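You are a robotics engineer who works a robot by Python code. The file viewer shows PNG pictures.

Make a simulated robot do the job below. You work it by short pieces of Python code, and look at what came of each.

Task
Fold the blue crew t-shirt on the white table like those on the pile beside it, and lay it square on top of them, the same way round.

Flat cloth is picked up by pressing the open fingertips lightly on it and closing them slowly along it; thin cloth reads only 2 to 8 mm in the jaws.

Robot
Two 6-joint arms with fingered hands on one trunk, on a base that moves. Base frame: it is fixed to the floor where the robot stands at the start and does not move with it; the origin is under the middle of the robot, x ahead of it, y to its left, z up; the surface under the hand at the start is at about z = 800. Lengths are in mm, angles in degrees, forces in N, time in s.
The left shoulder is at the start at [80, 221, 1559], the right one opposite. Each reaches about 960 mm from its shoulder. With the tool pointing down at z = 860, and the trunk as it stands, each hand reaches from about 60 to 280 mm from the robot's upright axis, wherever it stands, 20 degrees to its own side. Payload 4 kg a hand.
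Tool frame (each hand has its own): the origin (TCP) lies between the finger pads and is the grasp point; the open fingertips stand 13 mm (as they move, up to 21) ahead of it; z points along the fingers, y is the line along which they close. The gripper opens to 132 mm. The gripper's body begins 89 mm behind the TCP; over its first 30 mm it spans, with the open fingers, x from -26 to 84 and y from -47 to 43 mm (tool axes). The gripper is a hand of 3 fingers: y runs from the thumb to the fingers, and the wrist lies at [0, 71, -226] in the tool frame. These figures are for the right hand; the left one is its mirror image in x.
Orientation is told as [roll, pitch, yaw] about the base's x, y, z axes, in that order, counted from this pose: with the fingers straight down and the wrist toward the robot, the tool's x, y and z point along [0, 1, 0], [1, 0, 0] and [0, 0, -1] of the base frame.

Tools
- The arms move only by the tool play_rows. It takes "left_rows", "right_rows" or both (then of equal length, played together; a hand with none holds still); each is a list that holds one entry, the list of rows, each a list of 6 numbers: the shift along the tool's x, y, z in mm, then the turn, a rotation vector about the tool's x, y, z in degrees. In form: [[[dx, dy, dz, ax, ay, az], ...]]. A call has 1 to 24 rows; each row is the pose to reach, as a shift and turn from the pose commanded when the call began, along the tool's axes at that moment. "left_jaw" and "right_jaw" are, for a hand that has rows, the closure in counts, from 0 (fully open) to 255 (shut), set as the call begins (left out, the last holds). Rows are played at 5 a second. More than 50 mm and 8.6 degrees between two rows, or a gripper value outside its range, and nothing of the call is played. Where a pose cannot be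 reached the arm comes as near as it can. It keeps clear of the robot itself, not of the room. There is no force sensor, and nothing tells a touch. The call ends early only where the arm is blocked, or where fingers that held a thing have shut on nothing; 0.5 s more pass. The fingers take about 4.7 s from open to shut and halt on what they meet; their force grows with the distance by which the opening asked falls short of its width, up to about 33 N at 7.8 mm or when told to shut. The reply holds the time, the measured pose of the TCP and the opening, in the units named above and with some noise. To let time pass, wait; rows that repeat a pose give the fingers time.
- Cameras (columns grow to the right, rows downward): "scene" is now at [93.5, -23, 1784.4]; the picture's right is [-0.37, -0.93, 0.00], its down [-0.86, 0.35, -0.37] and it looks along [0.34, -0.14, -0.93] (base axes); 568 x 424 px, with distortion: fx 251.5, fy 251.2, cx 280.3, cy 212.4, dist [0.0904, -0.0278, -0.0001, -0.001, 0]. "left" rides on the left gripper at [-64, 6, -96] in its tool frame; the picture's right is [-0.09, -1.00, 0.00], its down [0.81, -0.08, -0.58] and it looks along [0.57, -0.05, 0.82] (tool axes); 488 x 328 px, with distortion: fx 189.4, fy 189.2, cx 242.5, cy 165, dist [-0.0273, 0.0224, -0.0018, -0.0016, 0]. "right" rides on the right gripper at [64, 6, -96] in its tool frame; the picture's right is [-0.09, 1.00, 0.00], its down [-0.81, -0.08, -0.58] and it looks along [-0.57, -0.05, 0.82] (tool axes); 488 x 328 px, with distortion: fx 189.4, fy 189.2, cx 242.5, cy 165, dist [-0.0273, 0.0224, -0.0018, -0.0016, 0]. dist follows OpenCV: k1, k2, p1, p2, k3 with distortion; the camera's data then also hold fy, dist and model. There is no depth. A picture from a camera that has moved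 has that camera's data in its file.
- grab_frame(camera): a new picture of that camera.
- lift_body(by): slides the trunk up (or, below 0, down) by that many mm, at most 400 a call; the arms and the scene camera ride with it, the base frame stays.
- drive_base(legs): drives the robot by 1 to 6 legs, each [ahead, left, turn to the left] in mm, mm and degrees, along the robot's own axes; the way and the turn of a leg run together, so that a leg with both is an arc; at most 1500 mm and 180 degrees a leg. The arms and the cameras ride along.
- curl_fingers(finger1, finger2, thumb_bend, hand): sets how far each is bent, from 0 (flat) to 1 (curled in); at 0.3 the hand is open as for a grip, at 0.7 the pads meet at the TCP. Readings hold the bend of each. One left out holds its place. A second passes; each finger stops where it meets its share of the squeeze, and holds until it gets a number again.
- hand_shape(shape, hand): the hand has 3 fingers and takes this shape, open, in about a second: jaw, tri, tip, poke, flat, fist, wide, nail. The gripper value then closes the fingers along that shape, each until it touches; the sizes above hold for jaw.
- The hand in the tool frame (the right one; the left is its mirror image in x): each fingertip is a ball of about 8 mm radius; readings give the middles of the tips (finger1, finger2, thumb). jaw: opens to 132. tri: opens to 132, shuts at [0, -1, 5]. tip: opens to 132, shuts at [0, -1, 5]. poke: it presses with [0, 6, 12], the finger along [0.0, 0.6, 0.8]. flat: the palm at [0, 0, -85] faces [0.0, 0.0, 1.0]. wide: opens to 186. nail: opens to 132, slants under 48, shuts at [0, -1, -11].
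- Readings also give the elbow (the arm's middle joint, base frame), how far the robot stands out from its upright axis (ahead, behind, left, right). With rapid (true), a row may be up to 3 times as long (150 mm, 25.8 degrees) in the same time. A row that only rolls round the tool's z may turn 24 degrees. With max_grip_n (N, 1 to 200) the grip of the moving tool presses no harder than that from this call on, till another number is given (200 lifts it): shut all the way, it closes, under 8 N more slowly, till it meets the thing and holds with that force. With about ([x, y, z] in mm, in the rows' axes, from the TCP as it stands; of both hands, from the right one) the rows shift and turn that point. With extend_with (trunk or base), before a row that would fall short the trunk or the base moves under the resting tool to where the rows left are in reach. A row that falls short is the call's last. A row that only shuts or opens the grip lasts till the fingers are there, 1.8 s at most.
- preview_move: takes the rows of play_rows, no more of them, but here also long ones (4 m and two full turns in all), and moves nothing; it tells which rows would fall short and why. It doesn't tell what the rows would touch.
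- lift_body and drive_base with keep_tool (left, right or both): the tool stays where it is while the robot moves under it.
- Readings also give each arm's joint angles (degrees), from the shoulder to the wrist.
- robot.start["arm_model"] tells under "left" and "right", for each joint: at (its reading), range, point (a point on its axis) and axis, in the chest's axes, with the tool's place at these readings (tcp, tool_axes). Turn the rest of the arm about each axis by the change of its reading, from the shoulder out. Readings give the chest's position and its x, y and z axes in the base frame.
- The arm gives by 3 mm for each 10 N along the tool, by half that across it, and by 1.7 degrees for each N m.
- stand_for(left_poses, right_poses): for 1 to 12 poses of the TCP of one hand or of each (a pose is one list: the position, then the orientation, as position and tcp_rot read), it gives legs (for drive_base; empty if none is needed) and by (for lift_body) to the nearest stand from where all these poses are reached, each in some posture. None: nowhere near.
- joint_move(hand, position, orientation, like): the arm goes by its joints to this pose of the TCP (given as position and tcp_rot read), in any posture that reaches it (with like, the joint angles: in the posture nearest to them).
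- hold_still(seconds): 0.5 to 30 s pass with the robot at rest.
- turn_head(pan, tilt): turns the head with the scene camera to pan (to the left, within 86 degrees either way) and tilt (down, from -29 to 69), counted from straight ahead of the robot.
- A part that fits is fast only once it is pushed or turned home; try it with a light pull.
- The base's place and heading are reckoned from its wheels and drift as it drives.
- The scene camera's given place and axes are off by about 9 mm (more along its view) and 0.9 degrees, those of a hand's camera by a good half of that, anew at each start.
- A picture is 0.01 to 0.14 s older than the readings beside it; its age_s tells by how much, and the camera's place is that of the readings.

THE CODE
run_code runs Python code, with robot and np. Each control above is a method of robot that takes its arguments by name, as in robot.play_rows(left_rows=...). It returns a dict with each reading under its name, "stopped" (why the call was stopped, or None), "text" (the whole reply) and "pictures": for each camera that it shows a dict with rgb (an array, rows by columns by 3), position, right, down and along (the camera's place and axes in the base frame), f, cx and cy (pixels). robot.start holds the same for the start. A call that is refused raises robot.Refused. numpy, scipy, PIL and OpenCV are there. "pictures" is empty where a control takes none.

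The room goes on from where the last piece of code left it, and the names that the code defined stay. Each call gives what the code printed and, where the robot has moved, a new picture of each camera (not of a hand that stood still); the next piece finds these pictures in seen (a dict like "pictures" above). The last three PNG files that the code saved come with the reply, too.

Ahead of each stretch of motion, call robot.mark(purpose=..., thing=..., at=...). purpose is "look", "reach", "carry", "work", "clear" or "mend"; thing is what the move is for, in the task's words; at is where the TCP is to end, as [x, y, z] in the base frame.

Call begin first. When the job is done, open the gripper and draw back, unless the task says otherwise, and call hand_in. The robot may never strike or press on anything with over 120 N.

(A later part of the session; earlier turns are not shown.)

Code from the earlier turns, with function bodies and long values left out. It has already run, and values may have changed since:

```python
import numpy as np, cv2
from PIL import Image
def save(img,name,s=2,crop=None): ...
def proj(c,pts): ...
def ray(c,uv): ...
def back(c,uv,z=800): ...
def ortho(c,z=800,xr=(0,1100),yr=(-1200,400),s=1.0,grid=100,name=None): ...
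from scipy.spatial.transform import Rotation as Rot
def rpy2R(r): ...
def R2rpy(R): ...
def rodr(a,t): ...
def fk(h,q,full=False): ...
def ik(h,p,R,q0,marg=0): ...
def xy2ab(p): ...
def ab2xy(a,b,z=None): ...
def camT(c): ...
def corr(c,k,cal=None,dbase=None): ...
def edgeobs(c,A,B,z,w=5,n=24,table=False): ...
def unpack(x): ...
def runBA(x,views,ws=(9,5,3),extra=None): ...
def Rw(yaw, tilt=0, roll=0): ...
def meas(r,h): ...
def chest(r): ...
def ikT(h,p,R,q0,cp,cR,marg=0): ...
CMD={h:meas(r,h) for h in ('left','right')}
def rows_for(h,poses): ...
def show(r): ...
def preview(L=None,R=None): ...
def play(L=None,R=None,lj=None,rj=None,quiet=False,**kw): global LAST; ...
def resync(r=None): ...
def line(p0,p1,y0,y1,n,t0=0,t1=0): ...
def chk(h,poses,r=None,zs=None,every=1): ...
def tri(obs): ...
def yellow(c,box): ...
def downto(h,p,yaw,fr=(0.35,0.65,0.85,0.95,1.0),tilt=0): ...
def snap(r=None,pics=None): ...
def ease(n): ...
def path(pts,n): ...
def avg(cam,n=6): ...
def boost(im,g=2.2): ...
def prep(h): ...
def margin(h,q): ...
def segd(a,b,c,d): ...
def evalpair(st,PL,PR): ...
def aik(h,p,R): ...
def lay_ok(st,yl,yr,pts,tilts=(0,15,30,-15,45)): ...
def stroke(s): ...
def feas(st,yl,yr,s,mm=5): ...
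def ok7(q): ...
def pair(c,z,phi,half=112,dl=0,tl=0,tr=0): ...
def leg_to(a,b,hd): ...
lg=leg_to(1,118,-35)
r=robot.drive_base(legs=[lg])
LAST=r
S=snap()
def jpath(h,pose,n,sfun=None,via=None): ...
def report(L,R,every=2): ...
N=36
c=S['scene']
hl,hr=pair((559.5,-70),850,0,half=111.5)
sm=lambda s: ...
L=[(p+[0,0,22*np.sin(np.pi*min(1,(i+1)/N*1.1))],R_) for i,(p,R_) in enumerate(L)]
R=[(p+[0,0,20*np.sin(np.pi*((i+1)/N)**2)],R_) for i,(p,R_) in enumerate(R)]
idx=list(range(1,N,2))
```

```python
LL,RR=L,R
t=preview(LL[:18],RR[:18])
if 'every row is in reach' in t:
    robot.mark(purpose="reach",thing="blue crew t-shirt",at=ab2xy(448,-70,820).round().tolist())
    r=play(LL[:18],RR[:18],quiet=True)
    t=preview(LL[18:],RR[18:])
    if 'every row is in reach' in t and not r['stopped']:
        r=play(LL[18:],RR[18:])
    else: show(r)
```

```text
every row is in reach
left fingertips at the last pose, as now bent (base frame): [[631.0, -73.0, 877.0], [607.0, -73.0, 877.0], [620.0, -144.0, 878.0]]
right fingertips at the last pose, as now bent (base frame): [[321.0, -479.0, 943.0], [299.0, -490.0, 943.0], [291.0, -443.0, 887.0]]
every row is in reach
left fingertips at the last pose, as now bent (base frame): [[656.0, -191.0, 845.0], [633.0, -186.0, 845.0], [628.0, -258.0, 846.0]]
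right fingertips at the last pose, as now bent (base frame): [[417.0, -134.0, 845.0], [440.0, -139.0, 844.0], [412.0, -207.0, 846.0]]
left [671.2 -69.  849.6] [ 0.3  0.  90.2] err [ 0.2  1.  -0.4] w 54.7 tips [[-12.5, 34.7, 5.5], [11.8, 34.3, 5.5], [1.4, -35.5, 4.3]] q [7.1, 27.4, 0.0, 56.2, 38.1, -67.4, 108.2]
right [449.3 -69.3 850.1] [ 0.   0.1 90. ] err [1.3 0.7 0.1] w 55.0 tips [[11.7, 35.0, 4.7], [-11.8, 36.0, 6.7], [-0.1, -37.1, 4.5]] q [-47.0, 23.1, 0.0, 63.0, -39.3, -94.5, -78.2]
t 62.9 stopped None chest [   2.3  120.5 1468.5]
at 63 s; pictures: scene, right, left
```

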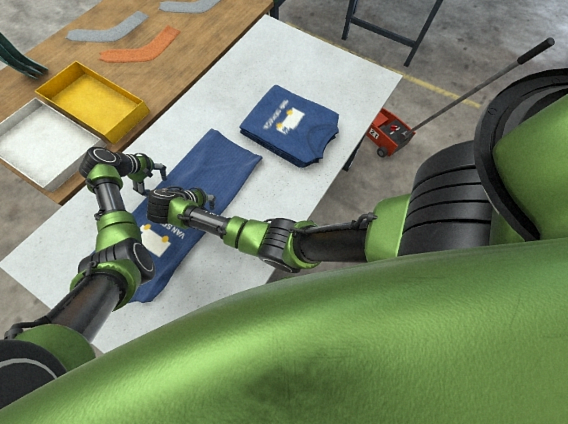

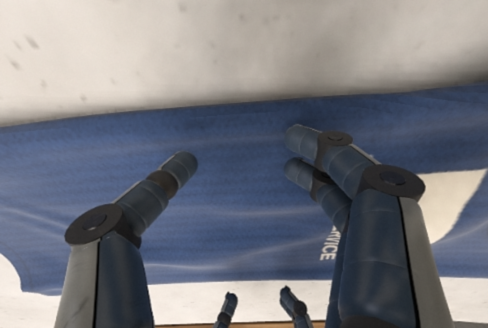

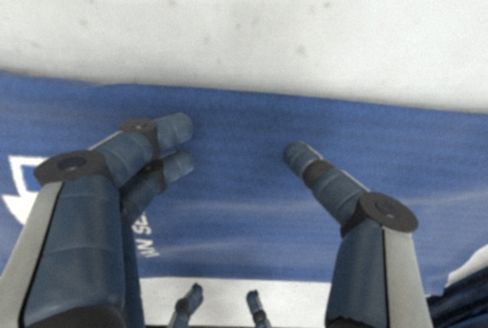

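```python
S=snap();S7=S
ims=[]
for k,xr in (('left',(560,760)),('right',(380,580))):
    im=ortho(S[k],z=810,yr=(-300,160),xr=xr,s=3,grid=20)
    p,R_=meas(LAST,k)
    for t_ in np.array(LAST[k+'_fingertips'])@R_.T+p:
        cv2.circle(im,(int((160-t_[1])*3),int((xr[1]-t_[0])*3)),24,(255,255,0),1)
    ims.append(im)
Image.fromarray(np.vstack(ims)).save('o2.png')
ortho(S['scene'],z=850,name='o1.png',yr=(-850,-350),xr=(150,700),s=1.8,grid=50)
```

```text
at 63 s; pictures: o2.png, o1.png
```

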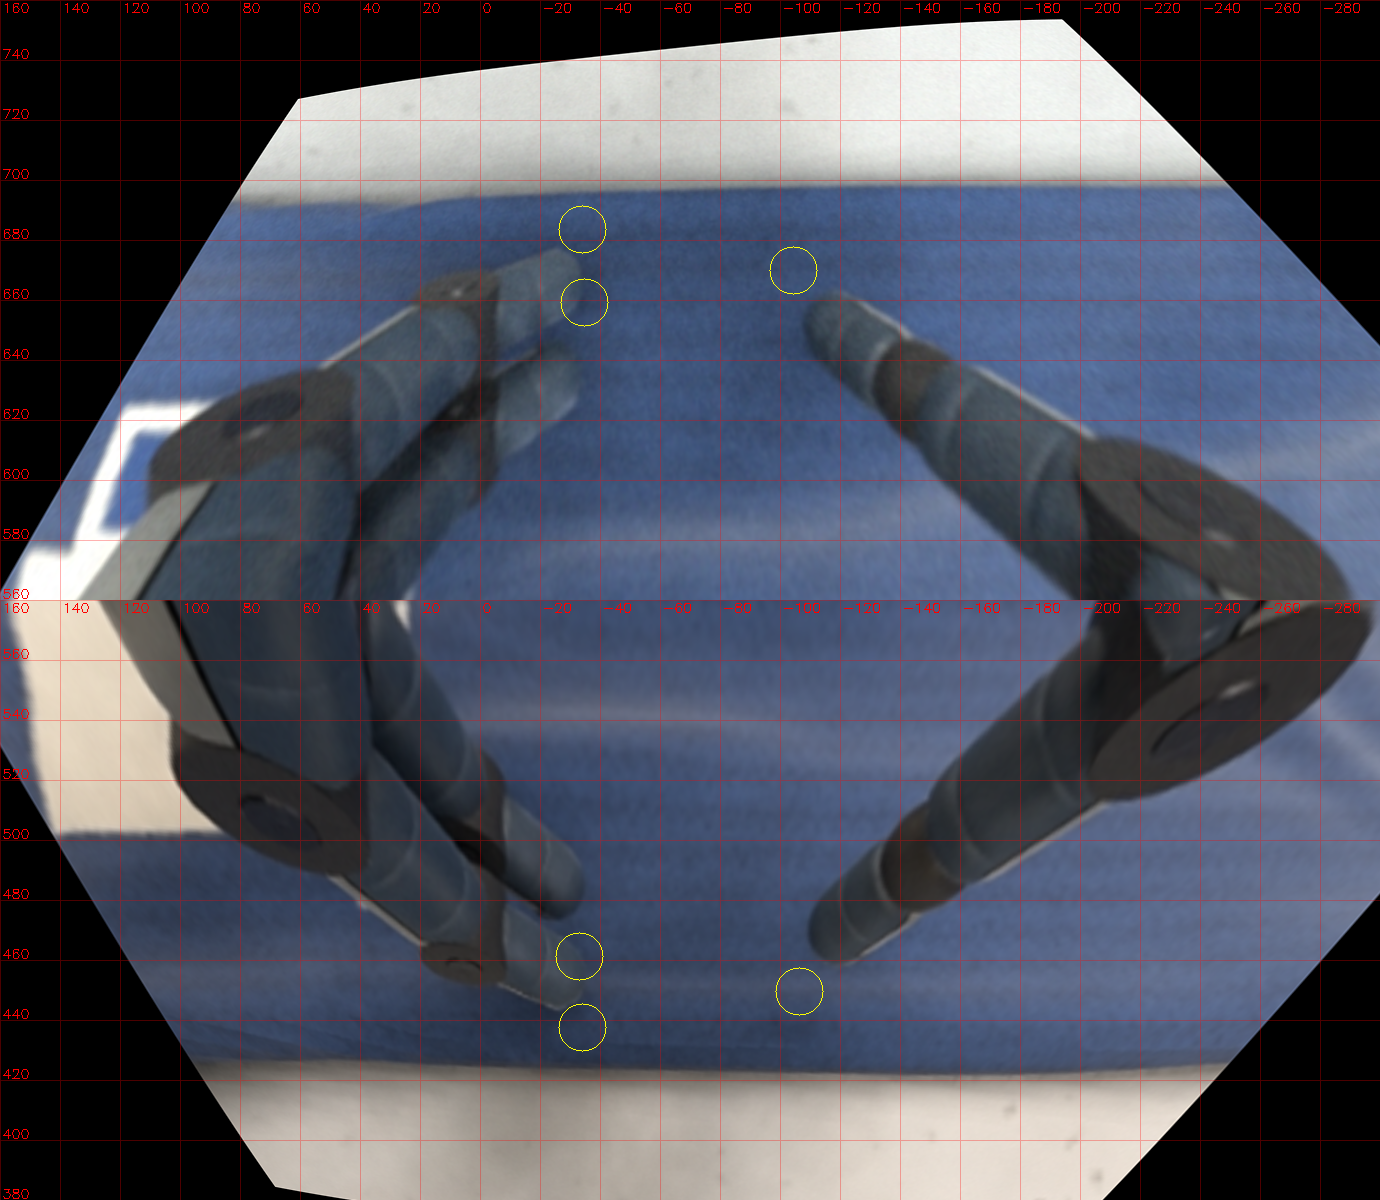

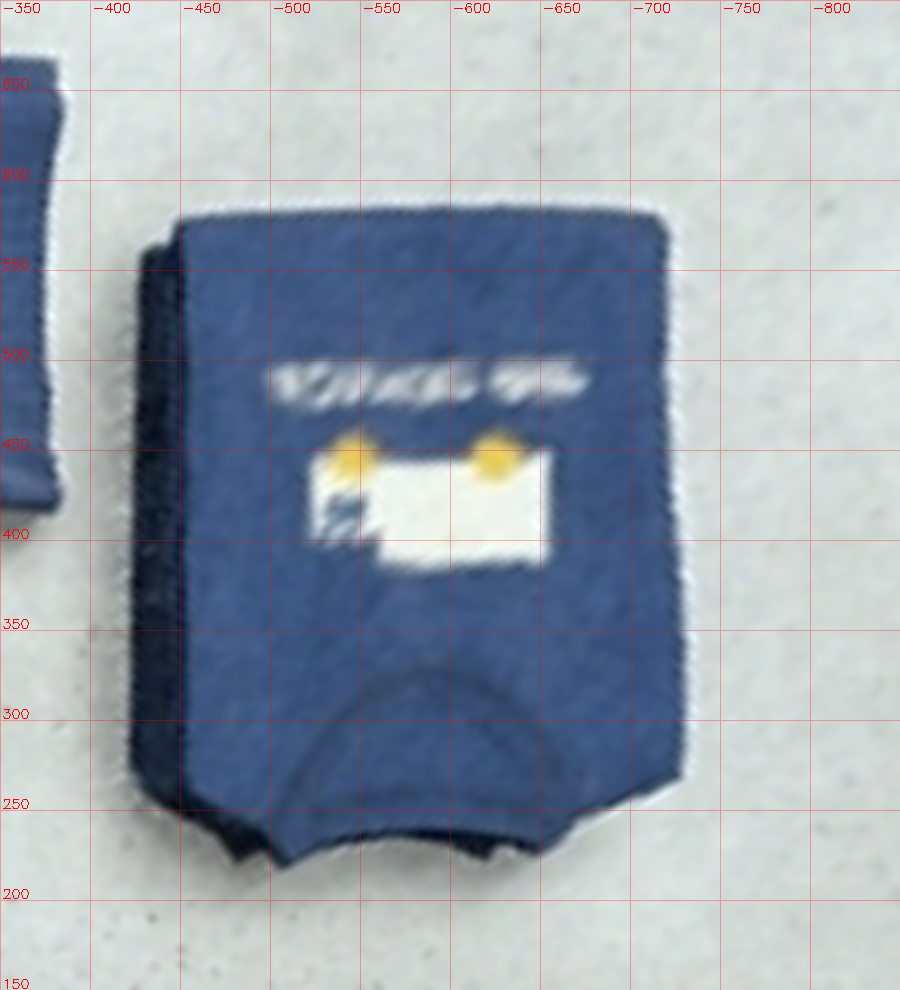

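```python
L=downto('left',[669,-70,813.5],90);R=downto('right',[450,-70,813.5],90)
t=preview(L,R)
if 'every row is in reach' in t:
    robot.mark(purpose="reach",thing="blue crew t-shirt",at=ab2xy(450,-70,814).round().tolist())
    r=play(L,R)
    ok=all(1.5<meas(r,h)[0][2]-813.5<8 for h in ('left','right'));print(ok)
    if ok: r=play([CMD['left']]*2,[CMD['right']]*2,lj=255,rj=255)
```

```text
every row is in reach
left fingertips at the last pose, as now bent (base frame): [[654.0, -191.0, 808.0], [631.0, -185.0, 808.0], [626.0, -257.0, 810.0]]
right fingertips at the last pose, as now bent (base frame): [[418.0, -135.0, 808.0], [442.0, -140.0, 807.0], [413.0, -208.0, 809.0]]
left [669.6 -69.3 818.1] [ 0.   0.  90.2] err [0.6 0.7 4.6] w 55.0 tips [[-11.8, 35.7, 4.5], [12.1, 36.6, 5.2], [1.4, -35.5, 4.3]] q [6.9, 29.5, 0.0, 47.1, 40.0, -61.6, 103.3]
right [451.1 -68.5 817.3] [-0.2 -0.3 90. ] err [1.1 1.5 3.8] w 54.7 tips [[11.7, 35.0, 4.7], [-12.1, 35.0, 4.7], [-0.1, -37.1, 4.5]] q [-46.8, 25.2, 0.0, 53.9, -38.8, -88.8, -73.9]
t 64.4 stopped None chest [  -0.   121.3 1468.7]
True
left [669.4 -69.4 817.9] [ 0.1  0.1 90.2] err [0.4 0.6 4.4] w 7.0 tips [[-12.2, 11.2, 3.7], [12.3, 10.4, 5.1], [-0.4, -10.2, 2.7]] q [7.0, 29.4, 0.0, 47.2, 40.1, -61.7, 103.3]
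right [451.6 -68.4 817.4] [-0.3  0.  89.9] err [1.6 1.6 3.9] w 4.6 tips [[12.2, 11.4, 5.6], [-11.8, 11.6, 5.8], [0.5, -9.9, 3.6]] q [-46.9, 25.3, 0.0, 53.7, -39.0, -88.9, -73.7]
t 67.8 stopped None chest [3.0000e-01 1.2150e+02 1.4685e+03]
at 68 s; pictures: scene, right, left
```

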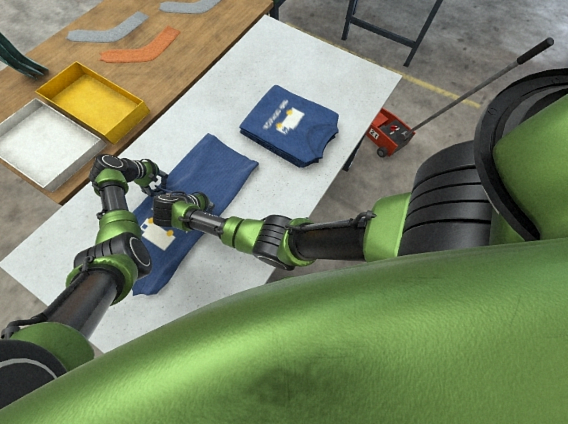

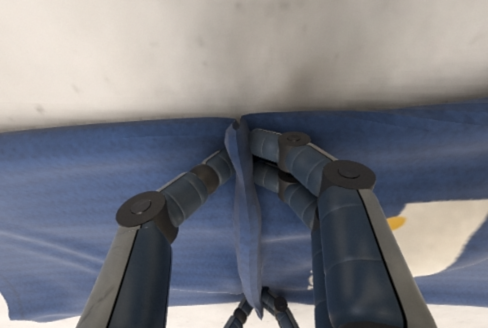

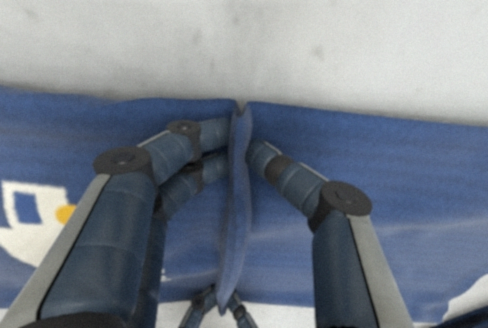

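```python
S=snap()
save(np.vstack([S['left']['rgb'][60:300,60:440],S['right']['rgb'][60:300,50:430]]),'r.png',3.4)
ortho(dict(S['scene'],rgb=boost(S['scene']['rgb'],1.2)),z=808,name='o1.png',yr=(-500,400),xr=(300,800),s=1.5,grid=50)
```

```text
at 68 s; pictures: r.png, o1.png
```

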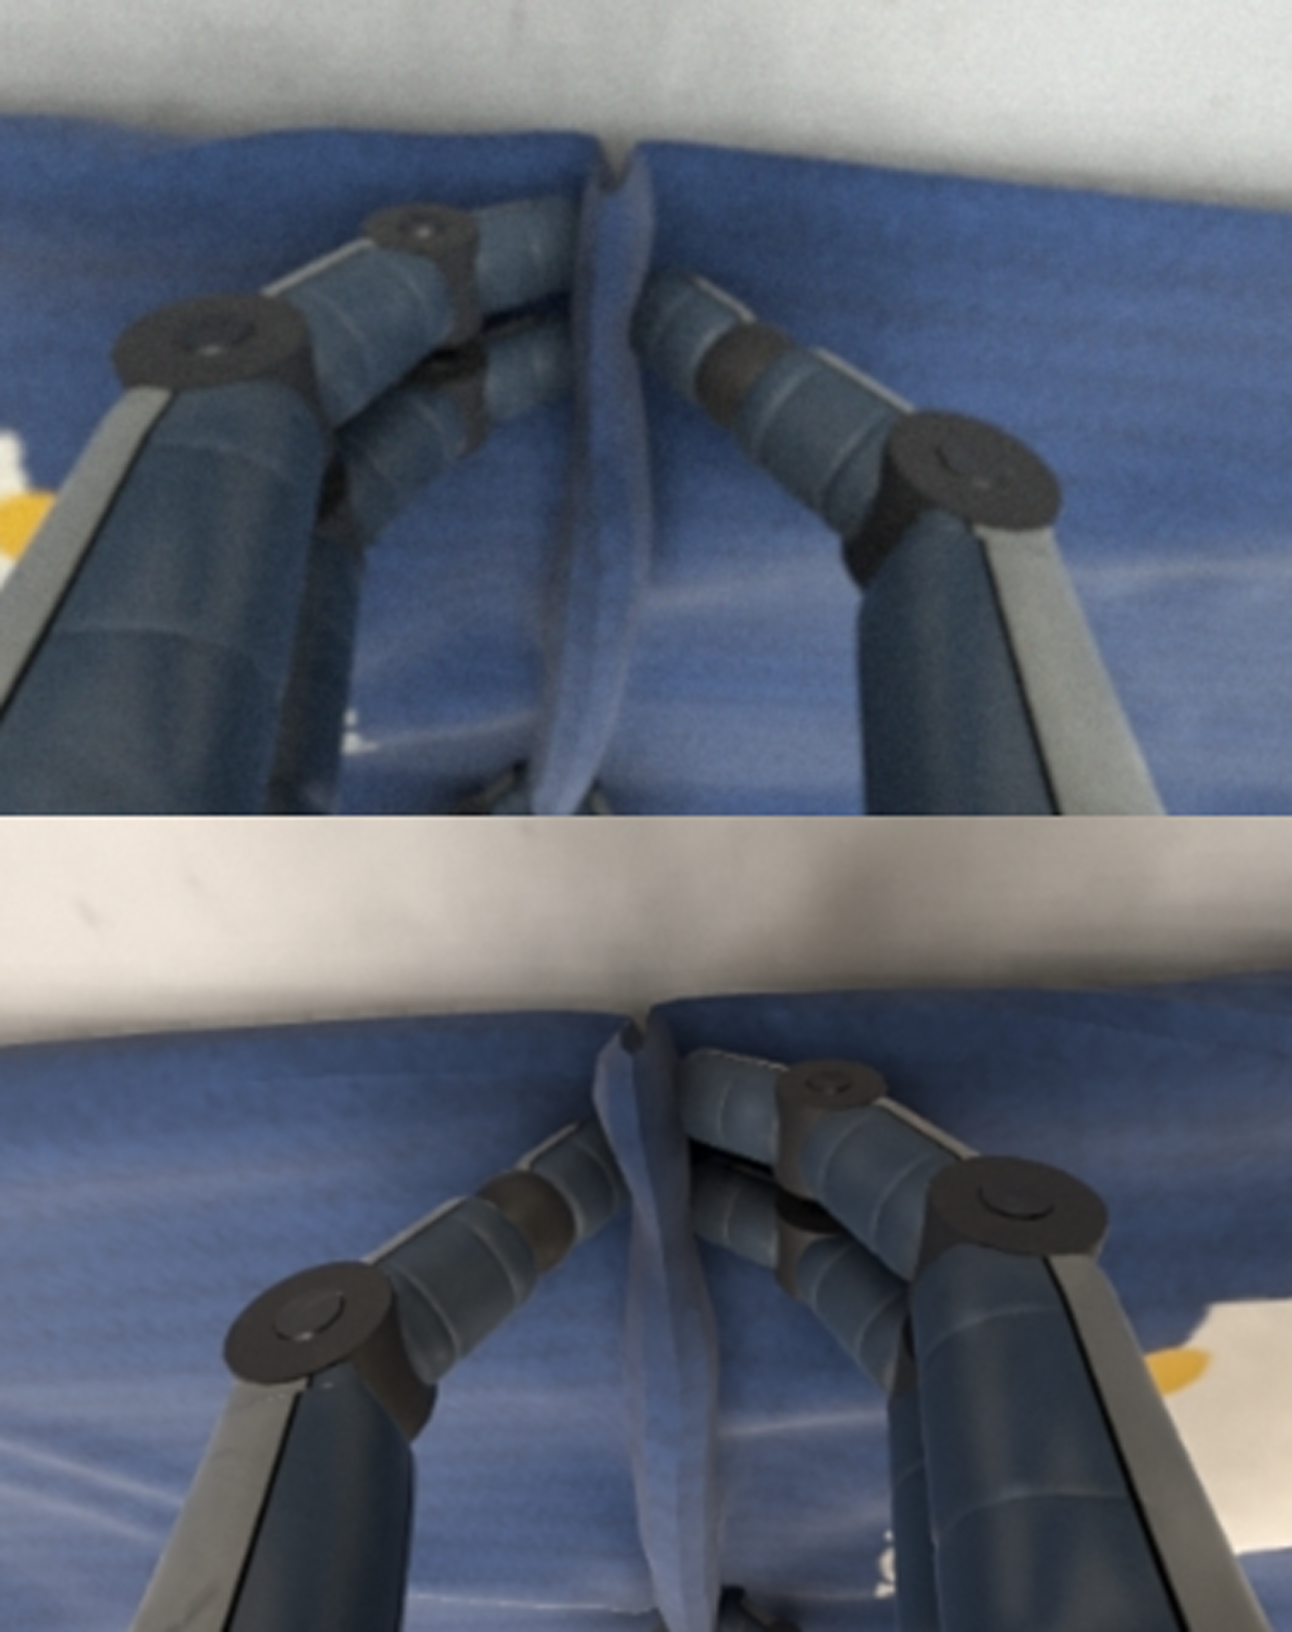

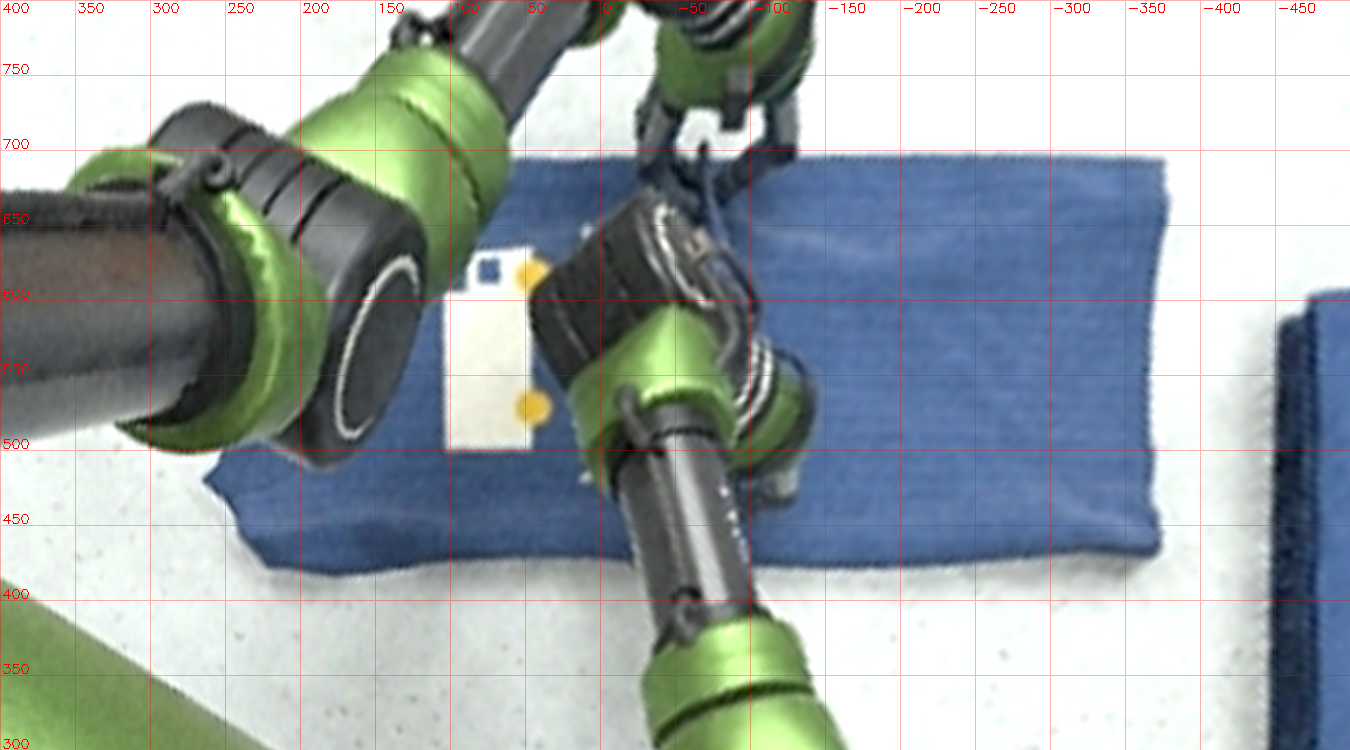

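```python
ce=np.array([1,121])+Rot.from_euler('z',-35,degrees=True).as_matrix()[:2,:2]@[430,125]
robot.mark(purpose="work",thing="blue crew t-shirt",at=ab2xy(*pair(ce,1243,45,half=109.5)[1][0]).round().tolist())
r=robot.lift_body(by=112);LAST=r;resync();show(r)
c0=(CMD['left'][0]+CMD['right'][0])/2;print(c0,np.linalg.norm(CMD['left'][0]-CMD['right'][0]))
PP=[pair(c0[:2]+(ce-c0[:2])*t_**2.3,c0[2]+(1243-c0[2])*t_,45*t_**1.6,half=110,dl=-10*t_) for t_ in ease(20)]
L=[p[0] for p in PP];R=[p[1] for p in PP]
report(L,R,3)
t=preview(L,R)
if 'every row is in reach' in t and not r['stopped'] and min(r['left_gripper_width'],r['right_gripper_width'])>2:
    r=play(L,R)
```

```text
left [669.3 -69.1 924.4] [ 0.3  0.  90.2] err [0. 0. 0.] w 6.7 tips [[-12.1, 10.6, 5.1], [12.3, 10.4, 5.1], [-0.4, -10.2, 2.7]] q [7.0, 29.4, 0.0, 46.6, 40.3, -61.3, 102.9]
right [451.6 -69.6 925. ] [ 0.   0.  89.9] err [0. 0. 0.] w 4.6 tips [[12.4, 11.8, 4.3], [-11.8, 11.6, 5.8], [0.5, -9.9, 3.6]] q [-46.9, 25.3, 0.0, 53.1, -39.1, -88.6, -73.4]
t 69.8 stopped None chest [   3.3  120.2 1580.3]
[560.47980471 -69.34791643 924.7       ] 217.69699125160176
0 [670. -69. 934.] [450. -70. 934.] m 25 cl 27 [[9.5, 0.4], [8.9, 0.3]] [[7, 30, 47, 40, -62, 103], [-47, 25, 55, -39, -89, -75]]
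3 [669. -65. 973.] [449. -73. 973.] m 21 cl 21 [[15.0, 0.5], [15.0, 1.0]] [[7, 26, 59, 37, -69, 110], [-46, 22, 66, -40, -94, -82]]
6 [ 660.  -52. 1025.] [ 442.  -80. 1025.] m 17 cl 31 [[19.5, 1.4], [18.9, 2.0]] [[8, 22, 74, 35, -76, 119], [-46, 19, 79, -40, -98, -93]]
9 [ 639.  -32. 1084.] [ 427.  -88. 1084.] m 13 cl 59 [[23.0, 2.2], [20.9, 2.9]] [[8, 18, 91, 31, -83, 130], [-45, 16, 93, -41, -102, -106]]
12 [ 604.   -4. 1142.] [ 404.  -96. 1142.] m 11 cl 91 [[25.2, 2.8], [21.0, 3.4]] [[9, 13, 107, 27, -91, 142], [-44, 14, 106, -40, -104, -121]]
15 [ 558.   25. 1195.] [ 377. -100. 1195.] m 8 cl 116 [[24.6, 2.8], [18.6, 3.3]] [[8, 9, 123, 23, -98, 153], [-44, 13, 118, -37, -107, -135]]
18 [ 514.   49. 1234.] [ 353. -101. 1234.] m 5 cl 130 [[19.0, 2.1], [13.4, 2.5]] [[7, 7, 135, 19, -105, 162], [-43, 13, 127, -34, -110, -145]]
19 [ 503.   55. 1243.] [ 347. -101. 1243.] m 4 cl 130 [[15.8, 1.8], [10.9, 2.0]] [[7, 6, 138, 18, -107, 164], [-43, 13, 129, -33, -111, -148]]
every row is in reach
left fingertips at the last pose, as now bent (base frame): [[507.0, -47.0, 1238.0], [485.0, -57.0, 1238.0], [504.0, -71.0, 1240.0]]
right fingertips at the last pose, as now bent (base frame): [[297.0, -174.0, 1239.0], [317.0, -161.0, 1238.0], [318.0, -185.0, 1239.0]]
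left [ 501.    55.2 1242.9] [-3.000e-01  1.000e-01  1.248e+02] err [-1.7  0.7 -0.1] w 7.0 tips [[-12.1, 12.3, 4.5], [12.3, 10.4, 5.1], [-0.4, -9.3, 3.0]] q [6.8, 5.7, 0.0, 139.3, 17.5, -107.1, 163.8]
right [ 346.4 -100.7 1243.2] [  0.2   0.2 134.9] err [-0.8  0.4  0.2] w 4.3 tips [[12.4, 11.8, 4.3], [-11.8, 11.6, 5.8], [0.1, -8.2, 3.3]] q [-44.0, 12.9, 0.0, 129.1, -34.3, -111.6, -147.7]
t 74.4 stopped None chest [1.0000e+00 1.2070e+02 1.5803e+03]
at 74 s; pictures: scene, right, left
```

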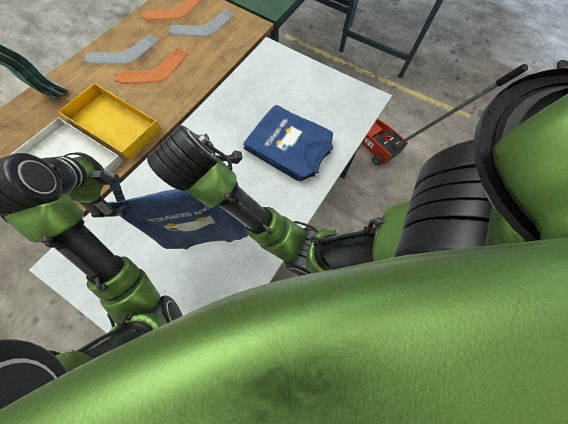

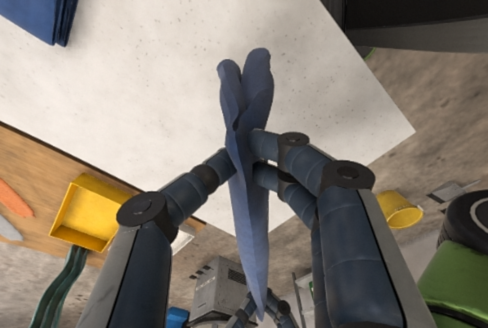

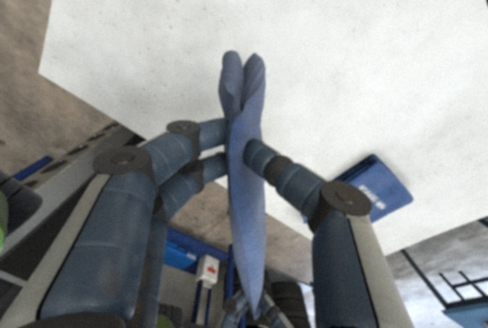

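```python
S=snap()
save(boost(S['scene']['rgb'],1.4),'s.png',7,crop=(80,150,290,290))
save(boost(np.hstack([S['left']['rgb'][30:328,170:320],S['right']['rgb'][30:328,170:320]]),1.3),'r.png',4)
# where do the hands land for a stand?
def carried(st):
    cp,cR=chest(LAST);h0=np.degrees(np.arctan2(cR[1,0],cR[0,0]));Rz=Rot.from_euler('z',st[2]-h0,degrees=True).as_matrix()
    return [(Rz@(CMD[h][0]-[cp[0],cp[1],0])+[st[0],st[1],0]) for h in ('left','right')]
for st in ((-165,-783,10),(-150,-783,10),(-135,-783,10)):
    print(st,np.round(carried(st)))
    for zs in (1580,1500,1460,1420):
        o=[]
        for s_ in (0,.2,.4,.6,.7,.8,.9,1):
            aa,z=240+330*s_,1215-335*s_
            m,cl,q=evalpair(st+(zs,),*pair((aa,-587),z,90,half=110,dl=-10));o.append(round(m) if ok7(q) else -99)
        print('   ',zs,o)
```

```text
(-165, -783, 10) [[ 236. -475. 1243.]
 [ 237. -695. 1243.]]
    1580 [8, 11, 13, 15, 18, 17, -99, -99]
    1500 [-3, 8, 10, 12, 13, 15, 15, -99]
    1460 [-9, 6, 8, 11, 12, 13, 16, -99]
    1420 [-16, 0, 7, 9, 10, 12, 14, 10]
(-150, -783, 10) [[ 251. -475. 1243.]
 [ 252. -695. 1243.]]
    1580 [7, 11, 13, 15, 17, 21, -99, -99]
    1500 [-4, 8, 10, 12, 13, 15, 19, -99]
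    1460 [-10, 4, 8, 11, 12, 13, 16, 4]
    1420 [-17, -1, 7, 9, 10, 12, 14, 17]
(-135, -783, 10) [[ 266. -475. 1243.]
 [ 267. -695. 1243.]]
    1580 [6, 12, 13, 15, 17, 20, -99, -99]
    1500 [-6, 8, 10, 12, 13, 15, 18, -99]
    1460 [-12, 3, 8, 11, 12, 13, 15, 16]
    1420 [-19, -2, 7, 9, 10, 12, 13, 16]
at 74 s; pictures: s.png, r.png
```

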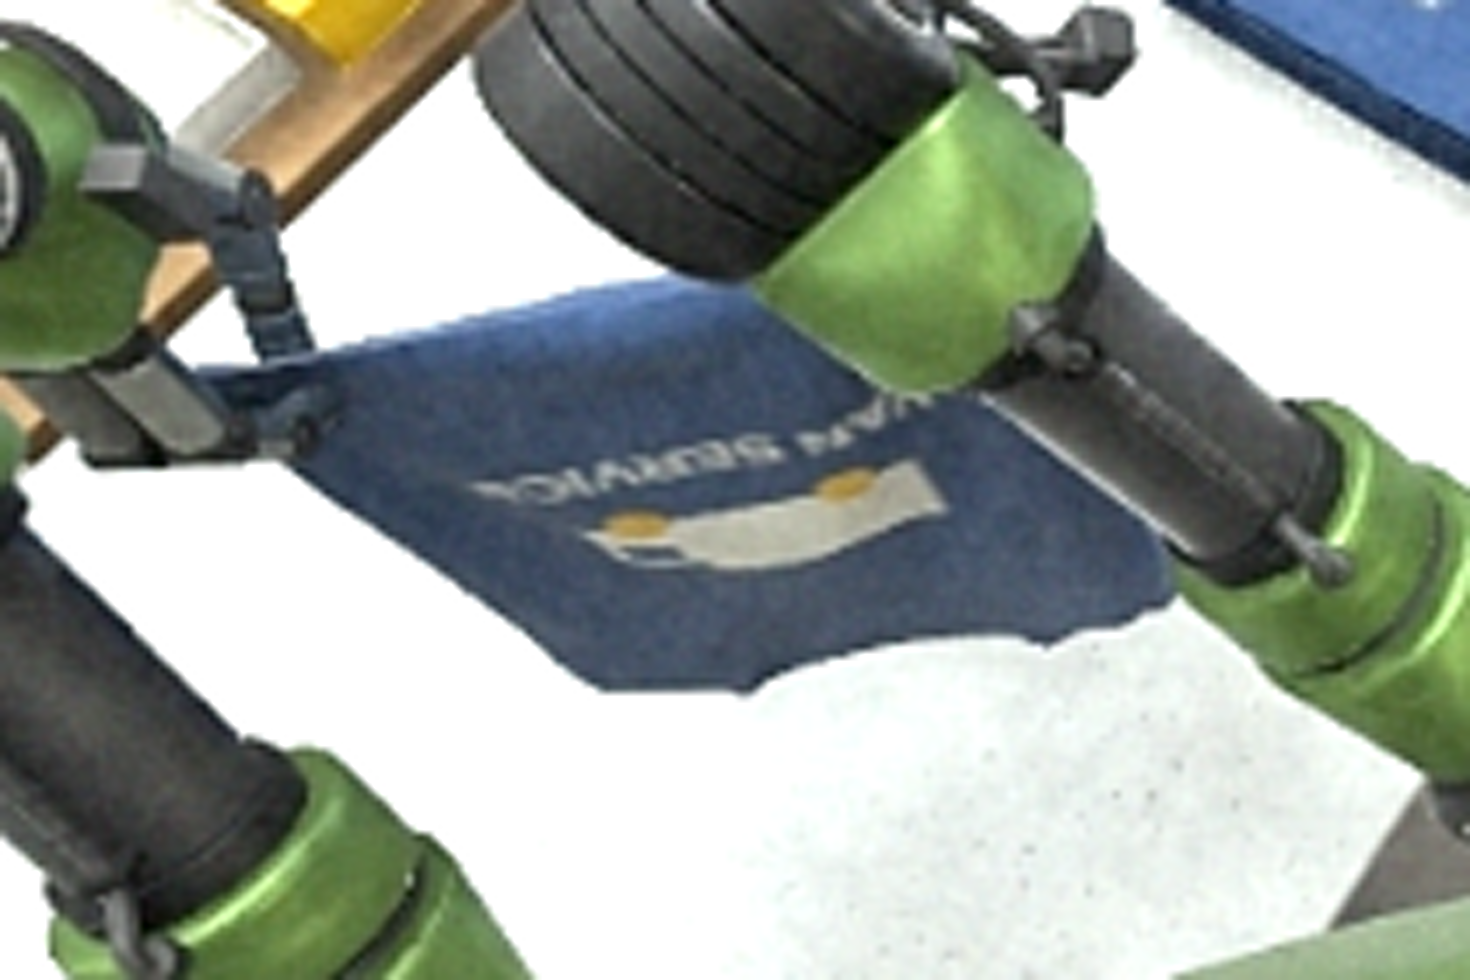

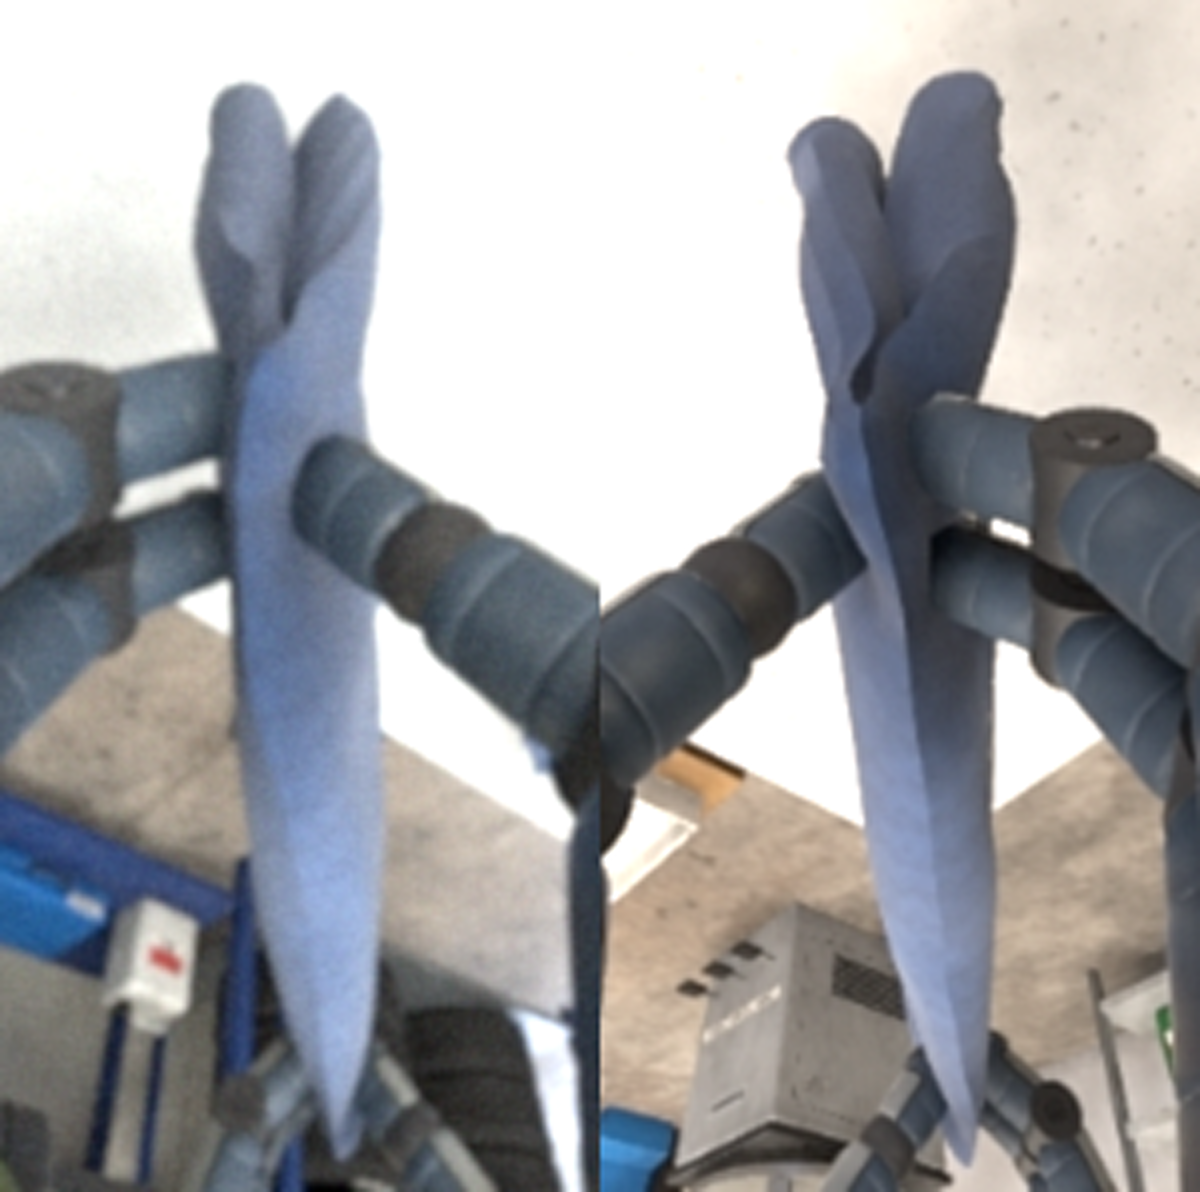

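```python
lg=leg_to(-150,-785,10);print(lg)
robot.mark(purpose="carry",thing="blue crew t-shirt",at=ab2xy(252,-697,1243).round().tolist())
r=robot.drive_base(legs=[lg]);LAST=r;resync();show(r);print(r['robot x, y, heading'],r['stands out'])
```

```text
[50.2, -940.9, 45.0]
left [ 243.5 -480.  1242.8] [ -0.2   0.  169. ] err [0. 0. 0.] w 6.7 tips [[-12.1, 12.3, 4.5], [12.2, 10.8, 5.0], [0.8, -8.6, 2.1]] q [6.9, 5.8, 0.0, 139.2, 17.6, -107.3, 163.9]
right [ 241.3 -699.8 1242.9] [  0.3   0.2 179.1] err [0. 0. 0.] w 4.6 tips [[11.3, 13.0, 5.1], [-12.0, 12.9, 5.0], [0.1, -8.2, 3.3]] q [-44.0, 12.9, 0.0, 129.0, -34.3, -111.6, -147.7]
t 79.8 stopped None chest [-160.7 -781.6 1580.3]
[-341.4, -727.8, -3.9] [510.0, 290.0, 330.0, 320.0]
at 80 s; pictures: scene, right, left
```

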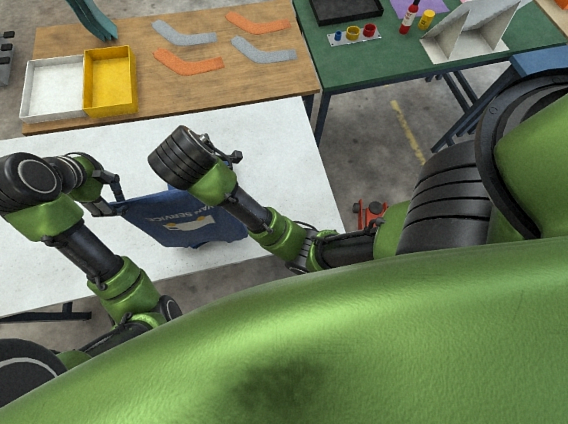

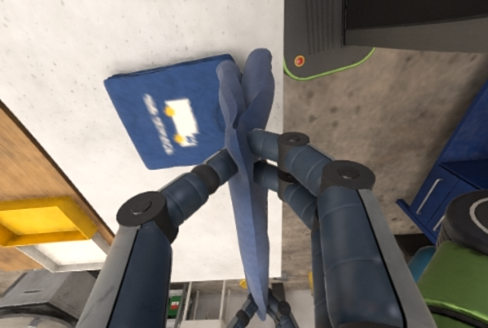

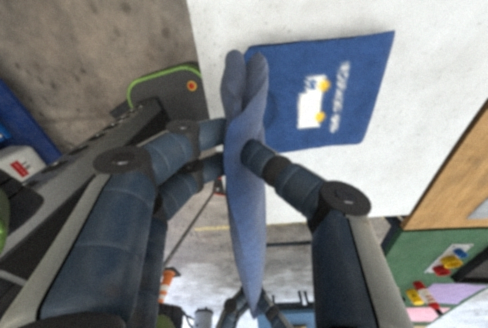

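```python
A={k:avg(k,3) for k in ('scene','left','right')}
ims=[ortho(A[k],z=850,yr=(-800,-380),xr=(120,700),s=1.4,grid=50) for k in ('left','scene','right')]
Image.fromarray(np.hstack(ims)).save('o2.png')
ortho(A['scene'],z=800,name='o1.png',yr=(-1300,500),xr=(0,1100),s=.8,grid=100)
save(np.hstack([A['left']['rgb'],A['right']['rgb']]),'r.png',1.8)
```

```text
at 83 s; pictures: o2.png, o1.png, r.png
```

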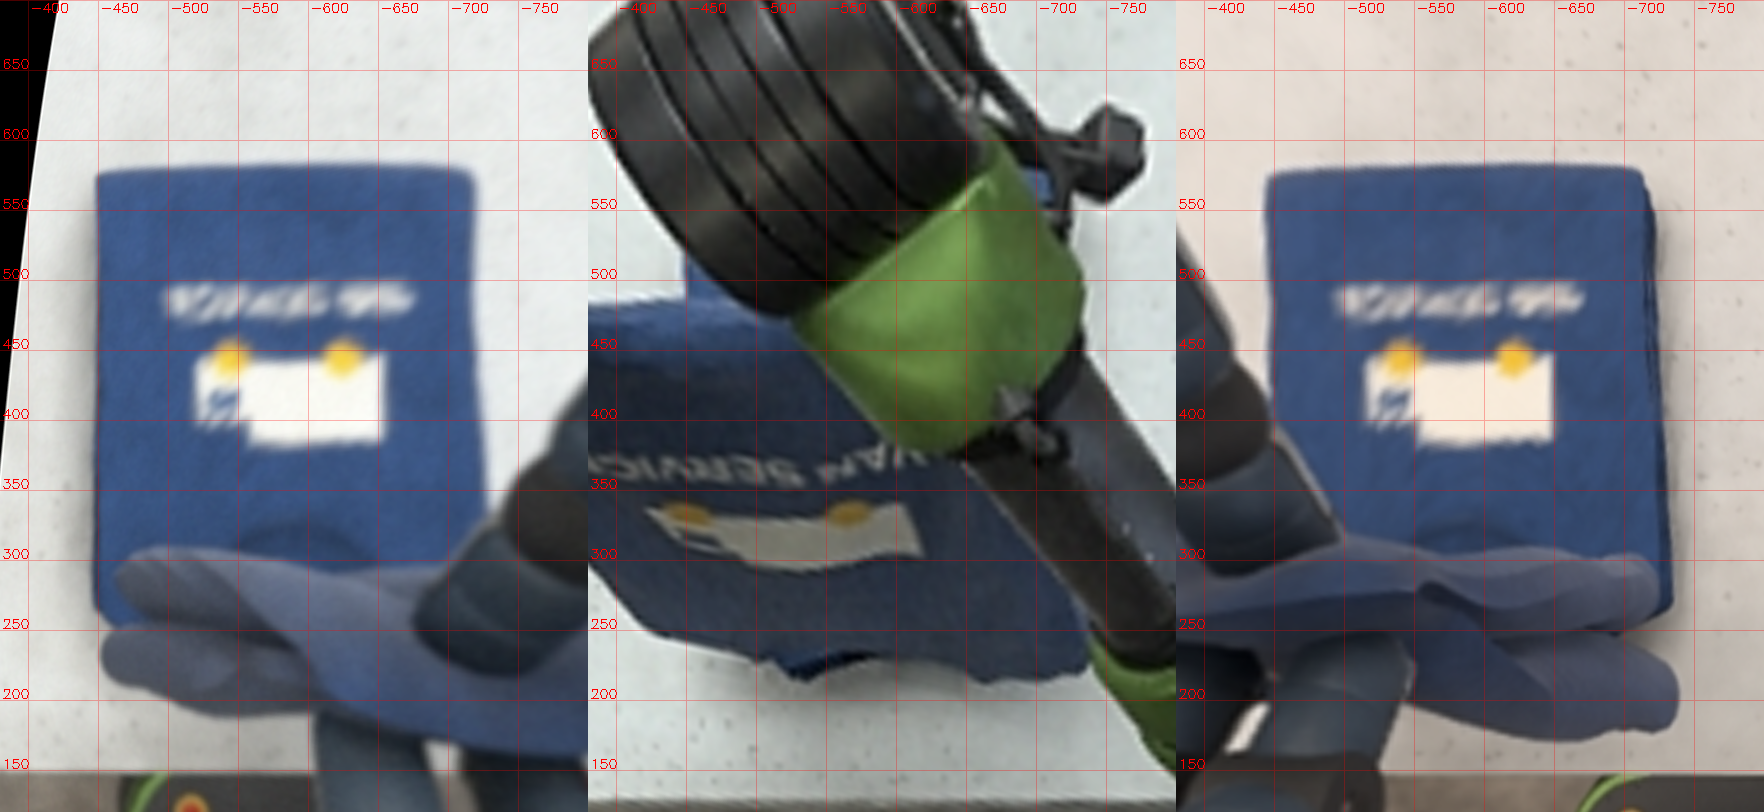

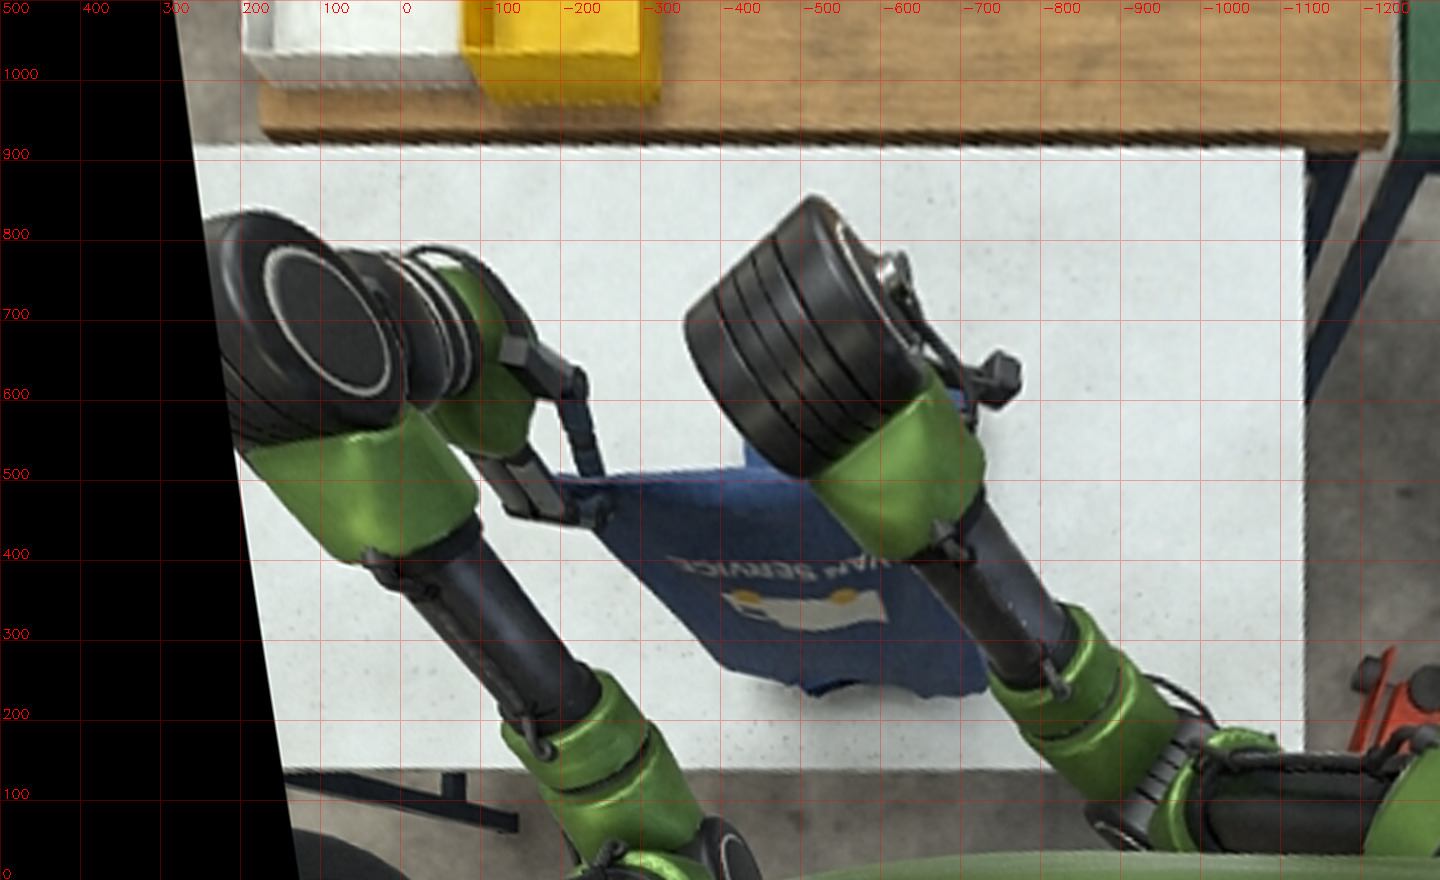

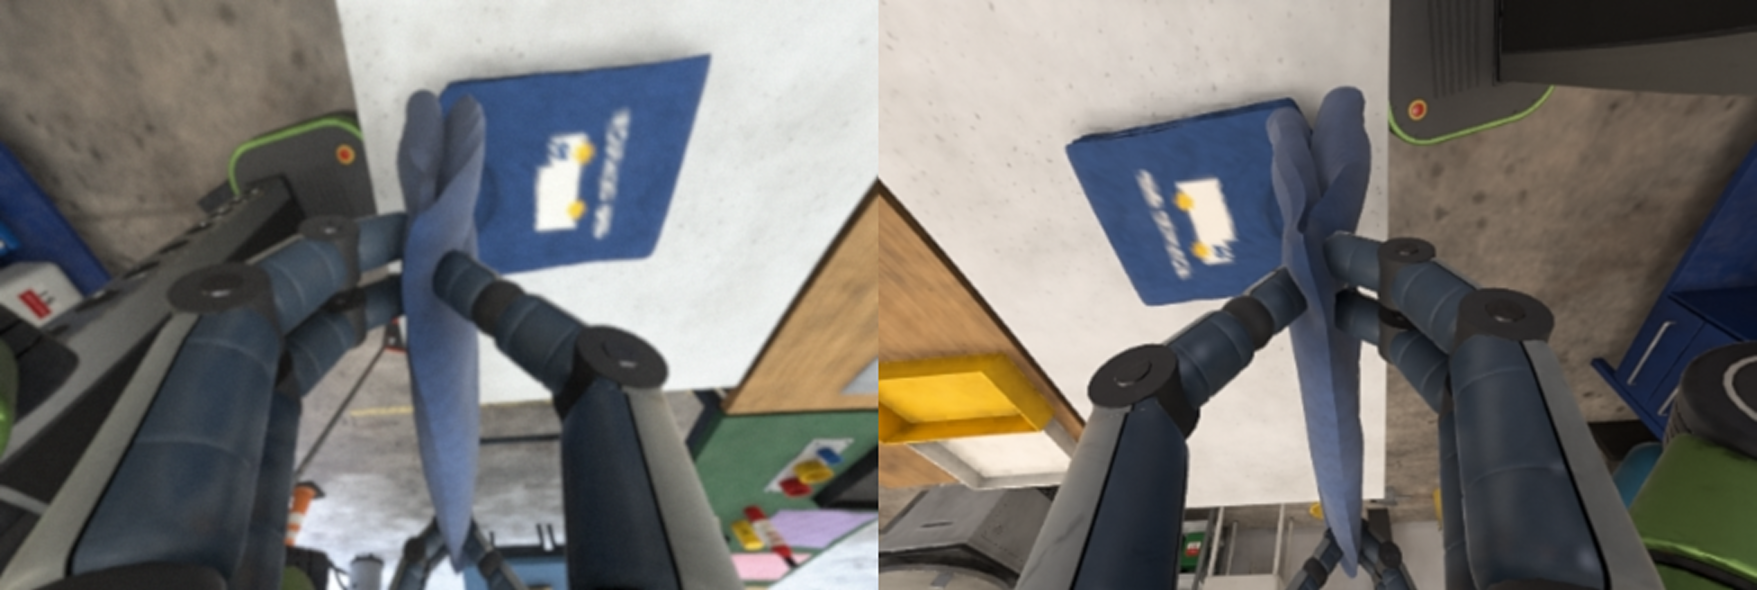

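```python
cp,cR=chest(LAST);ST=(cp[0],cp[1],np.degrees(np.arctan2(cR[1,0],cR[0,0])))
for zs in (1580,1410,1380):
    print(zs,[(aa,round(evalpair(ST+(zs,),*pair((aa,-585),z,90,half=110,dl=-10,tl=tl,tr=tl))[0])) for aa,z,tl in ((236,1190,0),(440,990,0),(500,932,0),(558,878,0),(583,881,4),(603,900,8))])
pp=path([[242,1243,-590],[236,1205,-586],[241,1174,-585],[280,1141,-585],[360,1068,-585],[440,992,-585]],18)
PP=[pair((a,b),z,90,half=110,dl=-10) for a,z,b in pp]
L=[p[0] for p in PP];R=[p[1] for p in PP]
report(L,R,4)
t=preview(L,R)
if 'every row is in reach' in t:
    robot.mark(purpose="carry",thing="blue crew t-shirt",at=ab2xy(558,-695,878).round().tolist())
    r=play(L,R)
```

```text
1580 [(236, 11), (440, 17), (500, 15), (558, -99), (583, -99), (603, -99)]
1410 [(236, -14), (440, 10), (500, 12), (558, 16), (583, 19), (603, 19)]
1380 [(236, -19), (440, 9), (500, 11), (558, 14), (583, 16), (603, 17)]
0 [ 239. -479. 1232.] [ 239. -699. 1232.] m 6 cl 130 [[11.6, 1.0], [11.0, 1.0]] [[7, 4, 138, 17, -105, 164], [-44, 12, 128, -33, -109, -147]]
4 [ 245. -475. 1167.] [ 245. -695. 1167.] m 12 cl 129 [[17.8, 0.0], [17.8, 0.0]] [[7, -3, 132, 17, -93, 160], [-43, 6, 122, -31, -99, -141]]
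8 [ 316. -475. 1108.] [ 316. -695. 1108.] m 13 cl 130 [[23.5, 0.0], [23.5, 0.0]] [[4, 3, 114, 15, -81, 159], [-35, 9, 108, -27, -86, -141]]
12 [ 383. -475. 1047.] [ 383. -695. 1047.] m 14 cl 130 [[21.4, 0.0], [21.4, 0.0]] [[2, 10, 95, 15, -68, 158], [-30, 14, 90, -25, -73, -141]]
16 [ 432. -475. 1000.] [ 432. -695. 1000.] m 16 cl 130 [[13.7, 0.0], [13.7, 0.0]] [[1, 17, 77, 15, -58, 156], [-26, 20, 74, -25, -62, -139]]
17 [ 440. -475.  992.] [ 440. -695.  992.] m 17 cl 130 [[10.9, 0.0], [10.9, 0.0]] [[1, 19, 74, 16, -56, 155], [-26, 21, 71, -25, -60, -139]]
every row is in reach
left fingertips at the last pose, as now bent (base frame): [[311.0, -549.0, 987.0], [303.0, -571.0, 987.0], [325.0, -568.0, 990.0]]
right fingertips at the last pose, as now bent (base frame): [[252.0, -788.0, 987.0], [256.0, -764.0, 987.0], [274.0, -781.0, 988.0]]
left [ 439.8 -476.5  992.5] [-2.0e-01 -1.0e-01  1.7e+02] err [-0.2 -1.5  0.5] w 6.7 tips [[-12.1, 12.3, 4.5], [12.2, 10.8, 5.0], [0.8, -8.6, 2.1]] q [1.1, 17.8, 0.0, 76.1, 15.3, -56.5, 155.5]
right [ 440.4 -696.2  992.5] [ -0.3   0.2 179.9] err [ 0.4 -1.2  0.5] w 4.6 tips [[11.3, 13.0, 5.1], [-12.0, 12.9, 5.0], [0.1, -8.2, 3.3]] q [-26.0, 20.0, 0.0, 72.8, -25.2, -60.4, -138.4]
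t 89.9 stopped None chest [-158.9 -783.6 1580.3]
at 90 s; pictures: scene, right, left
```

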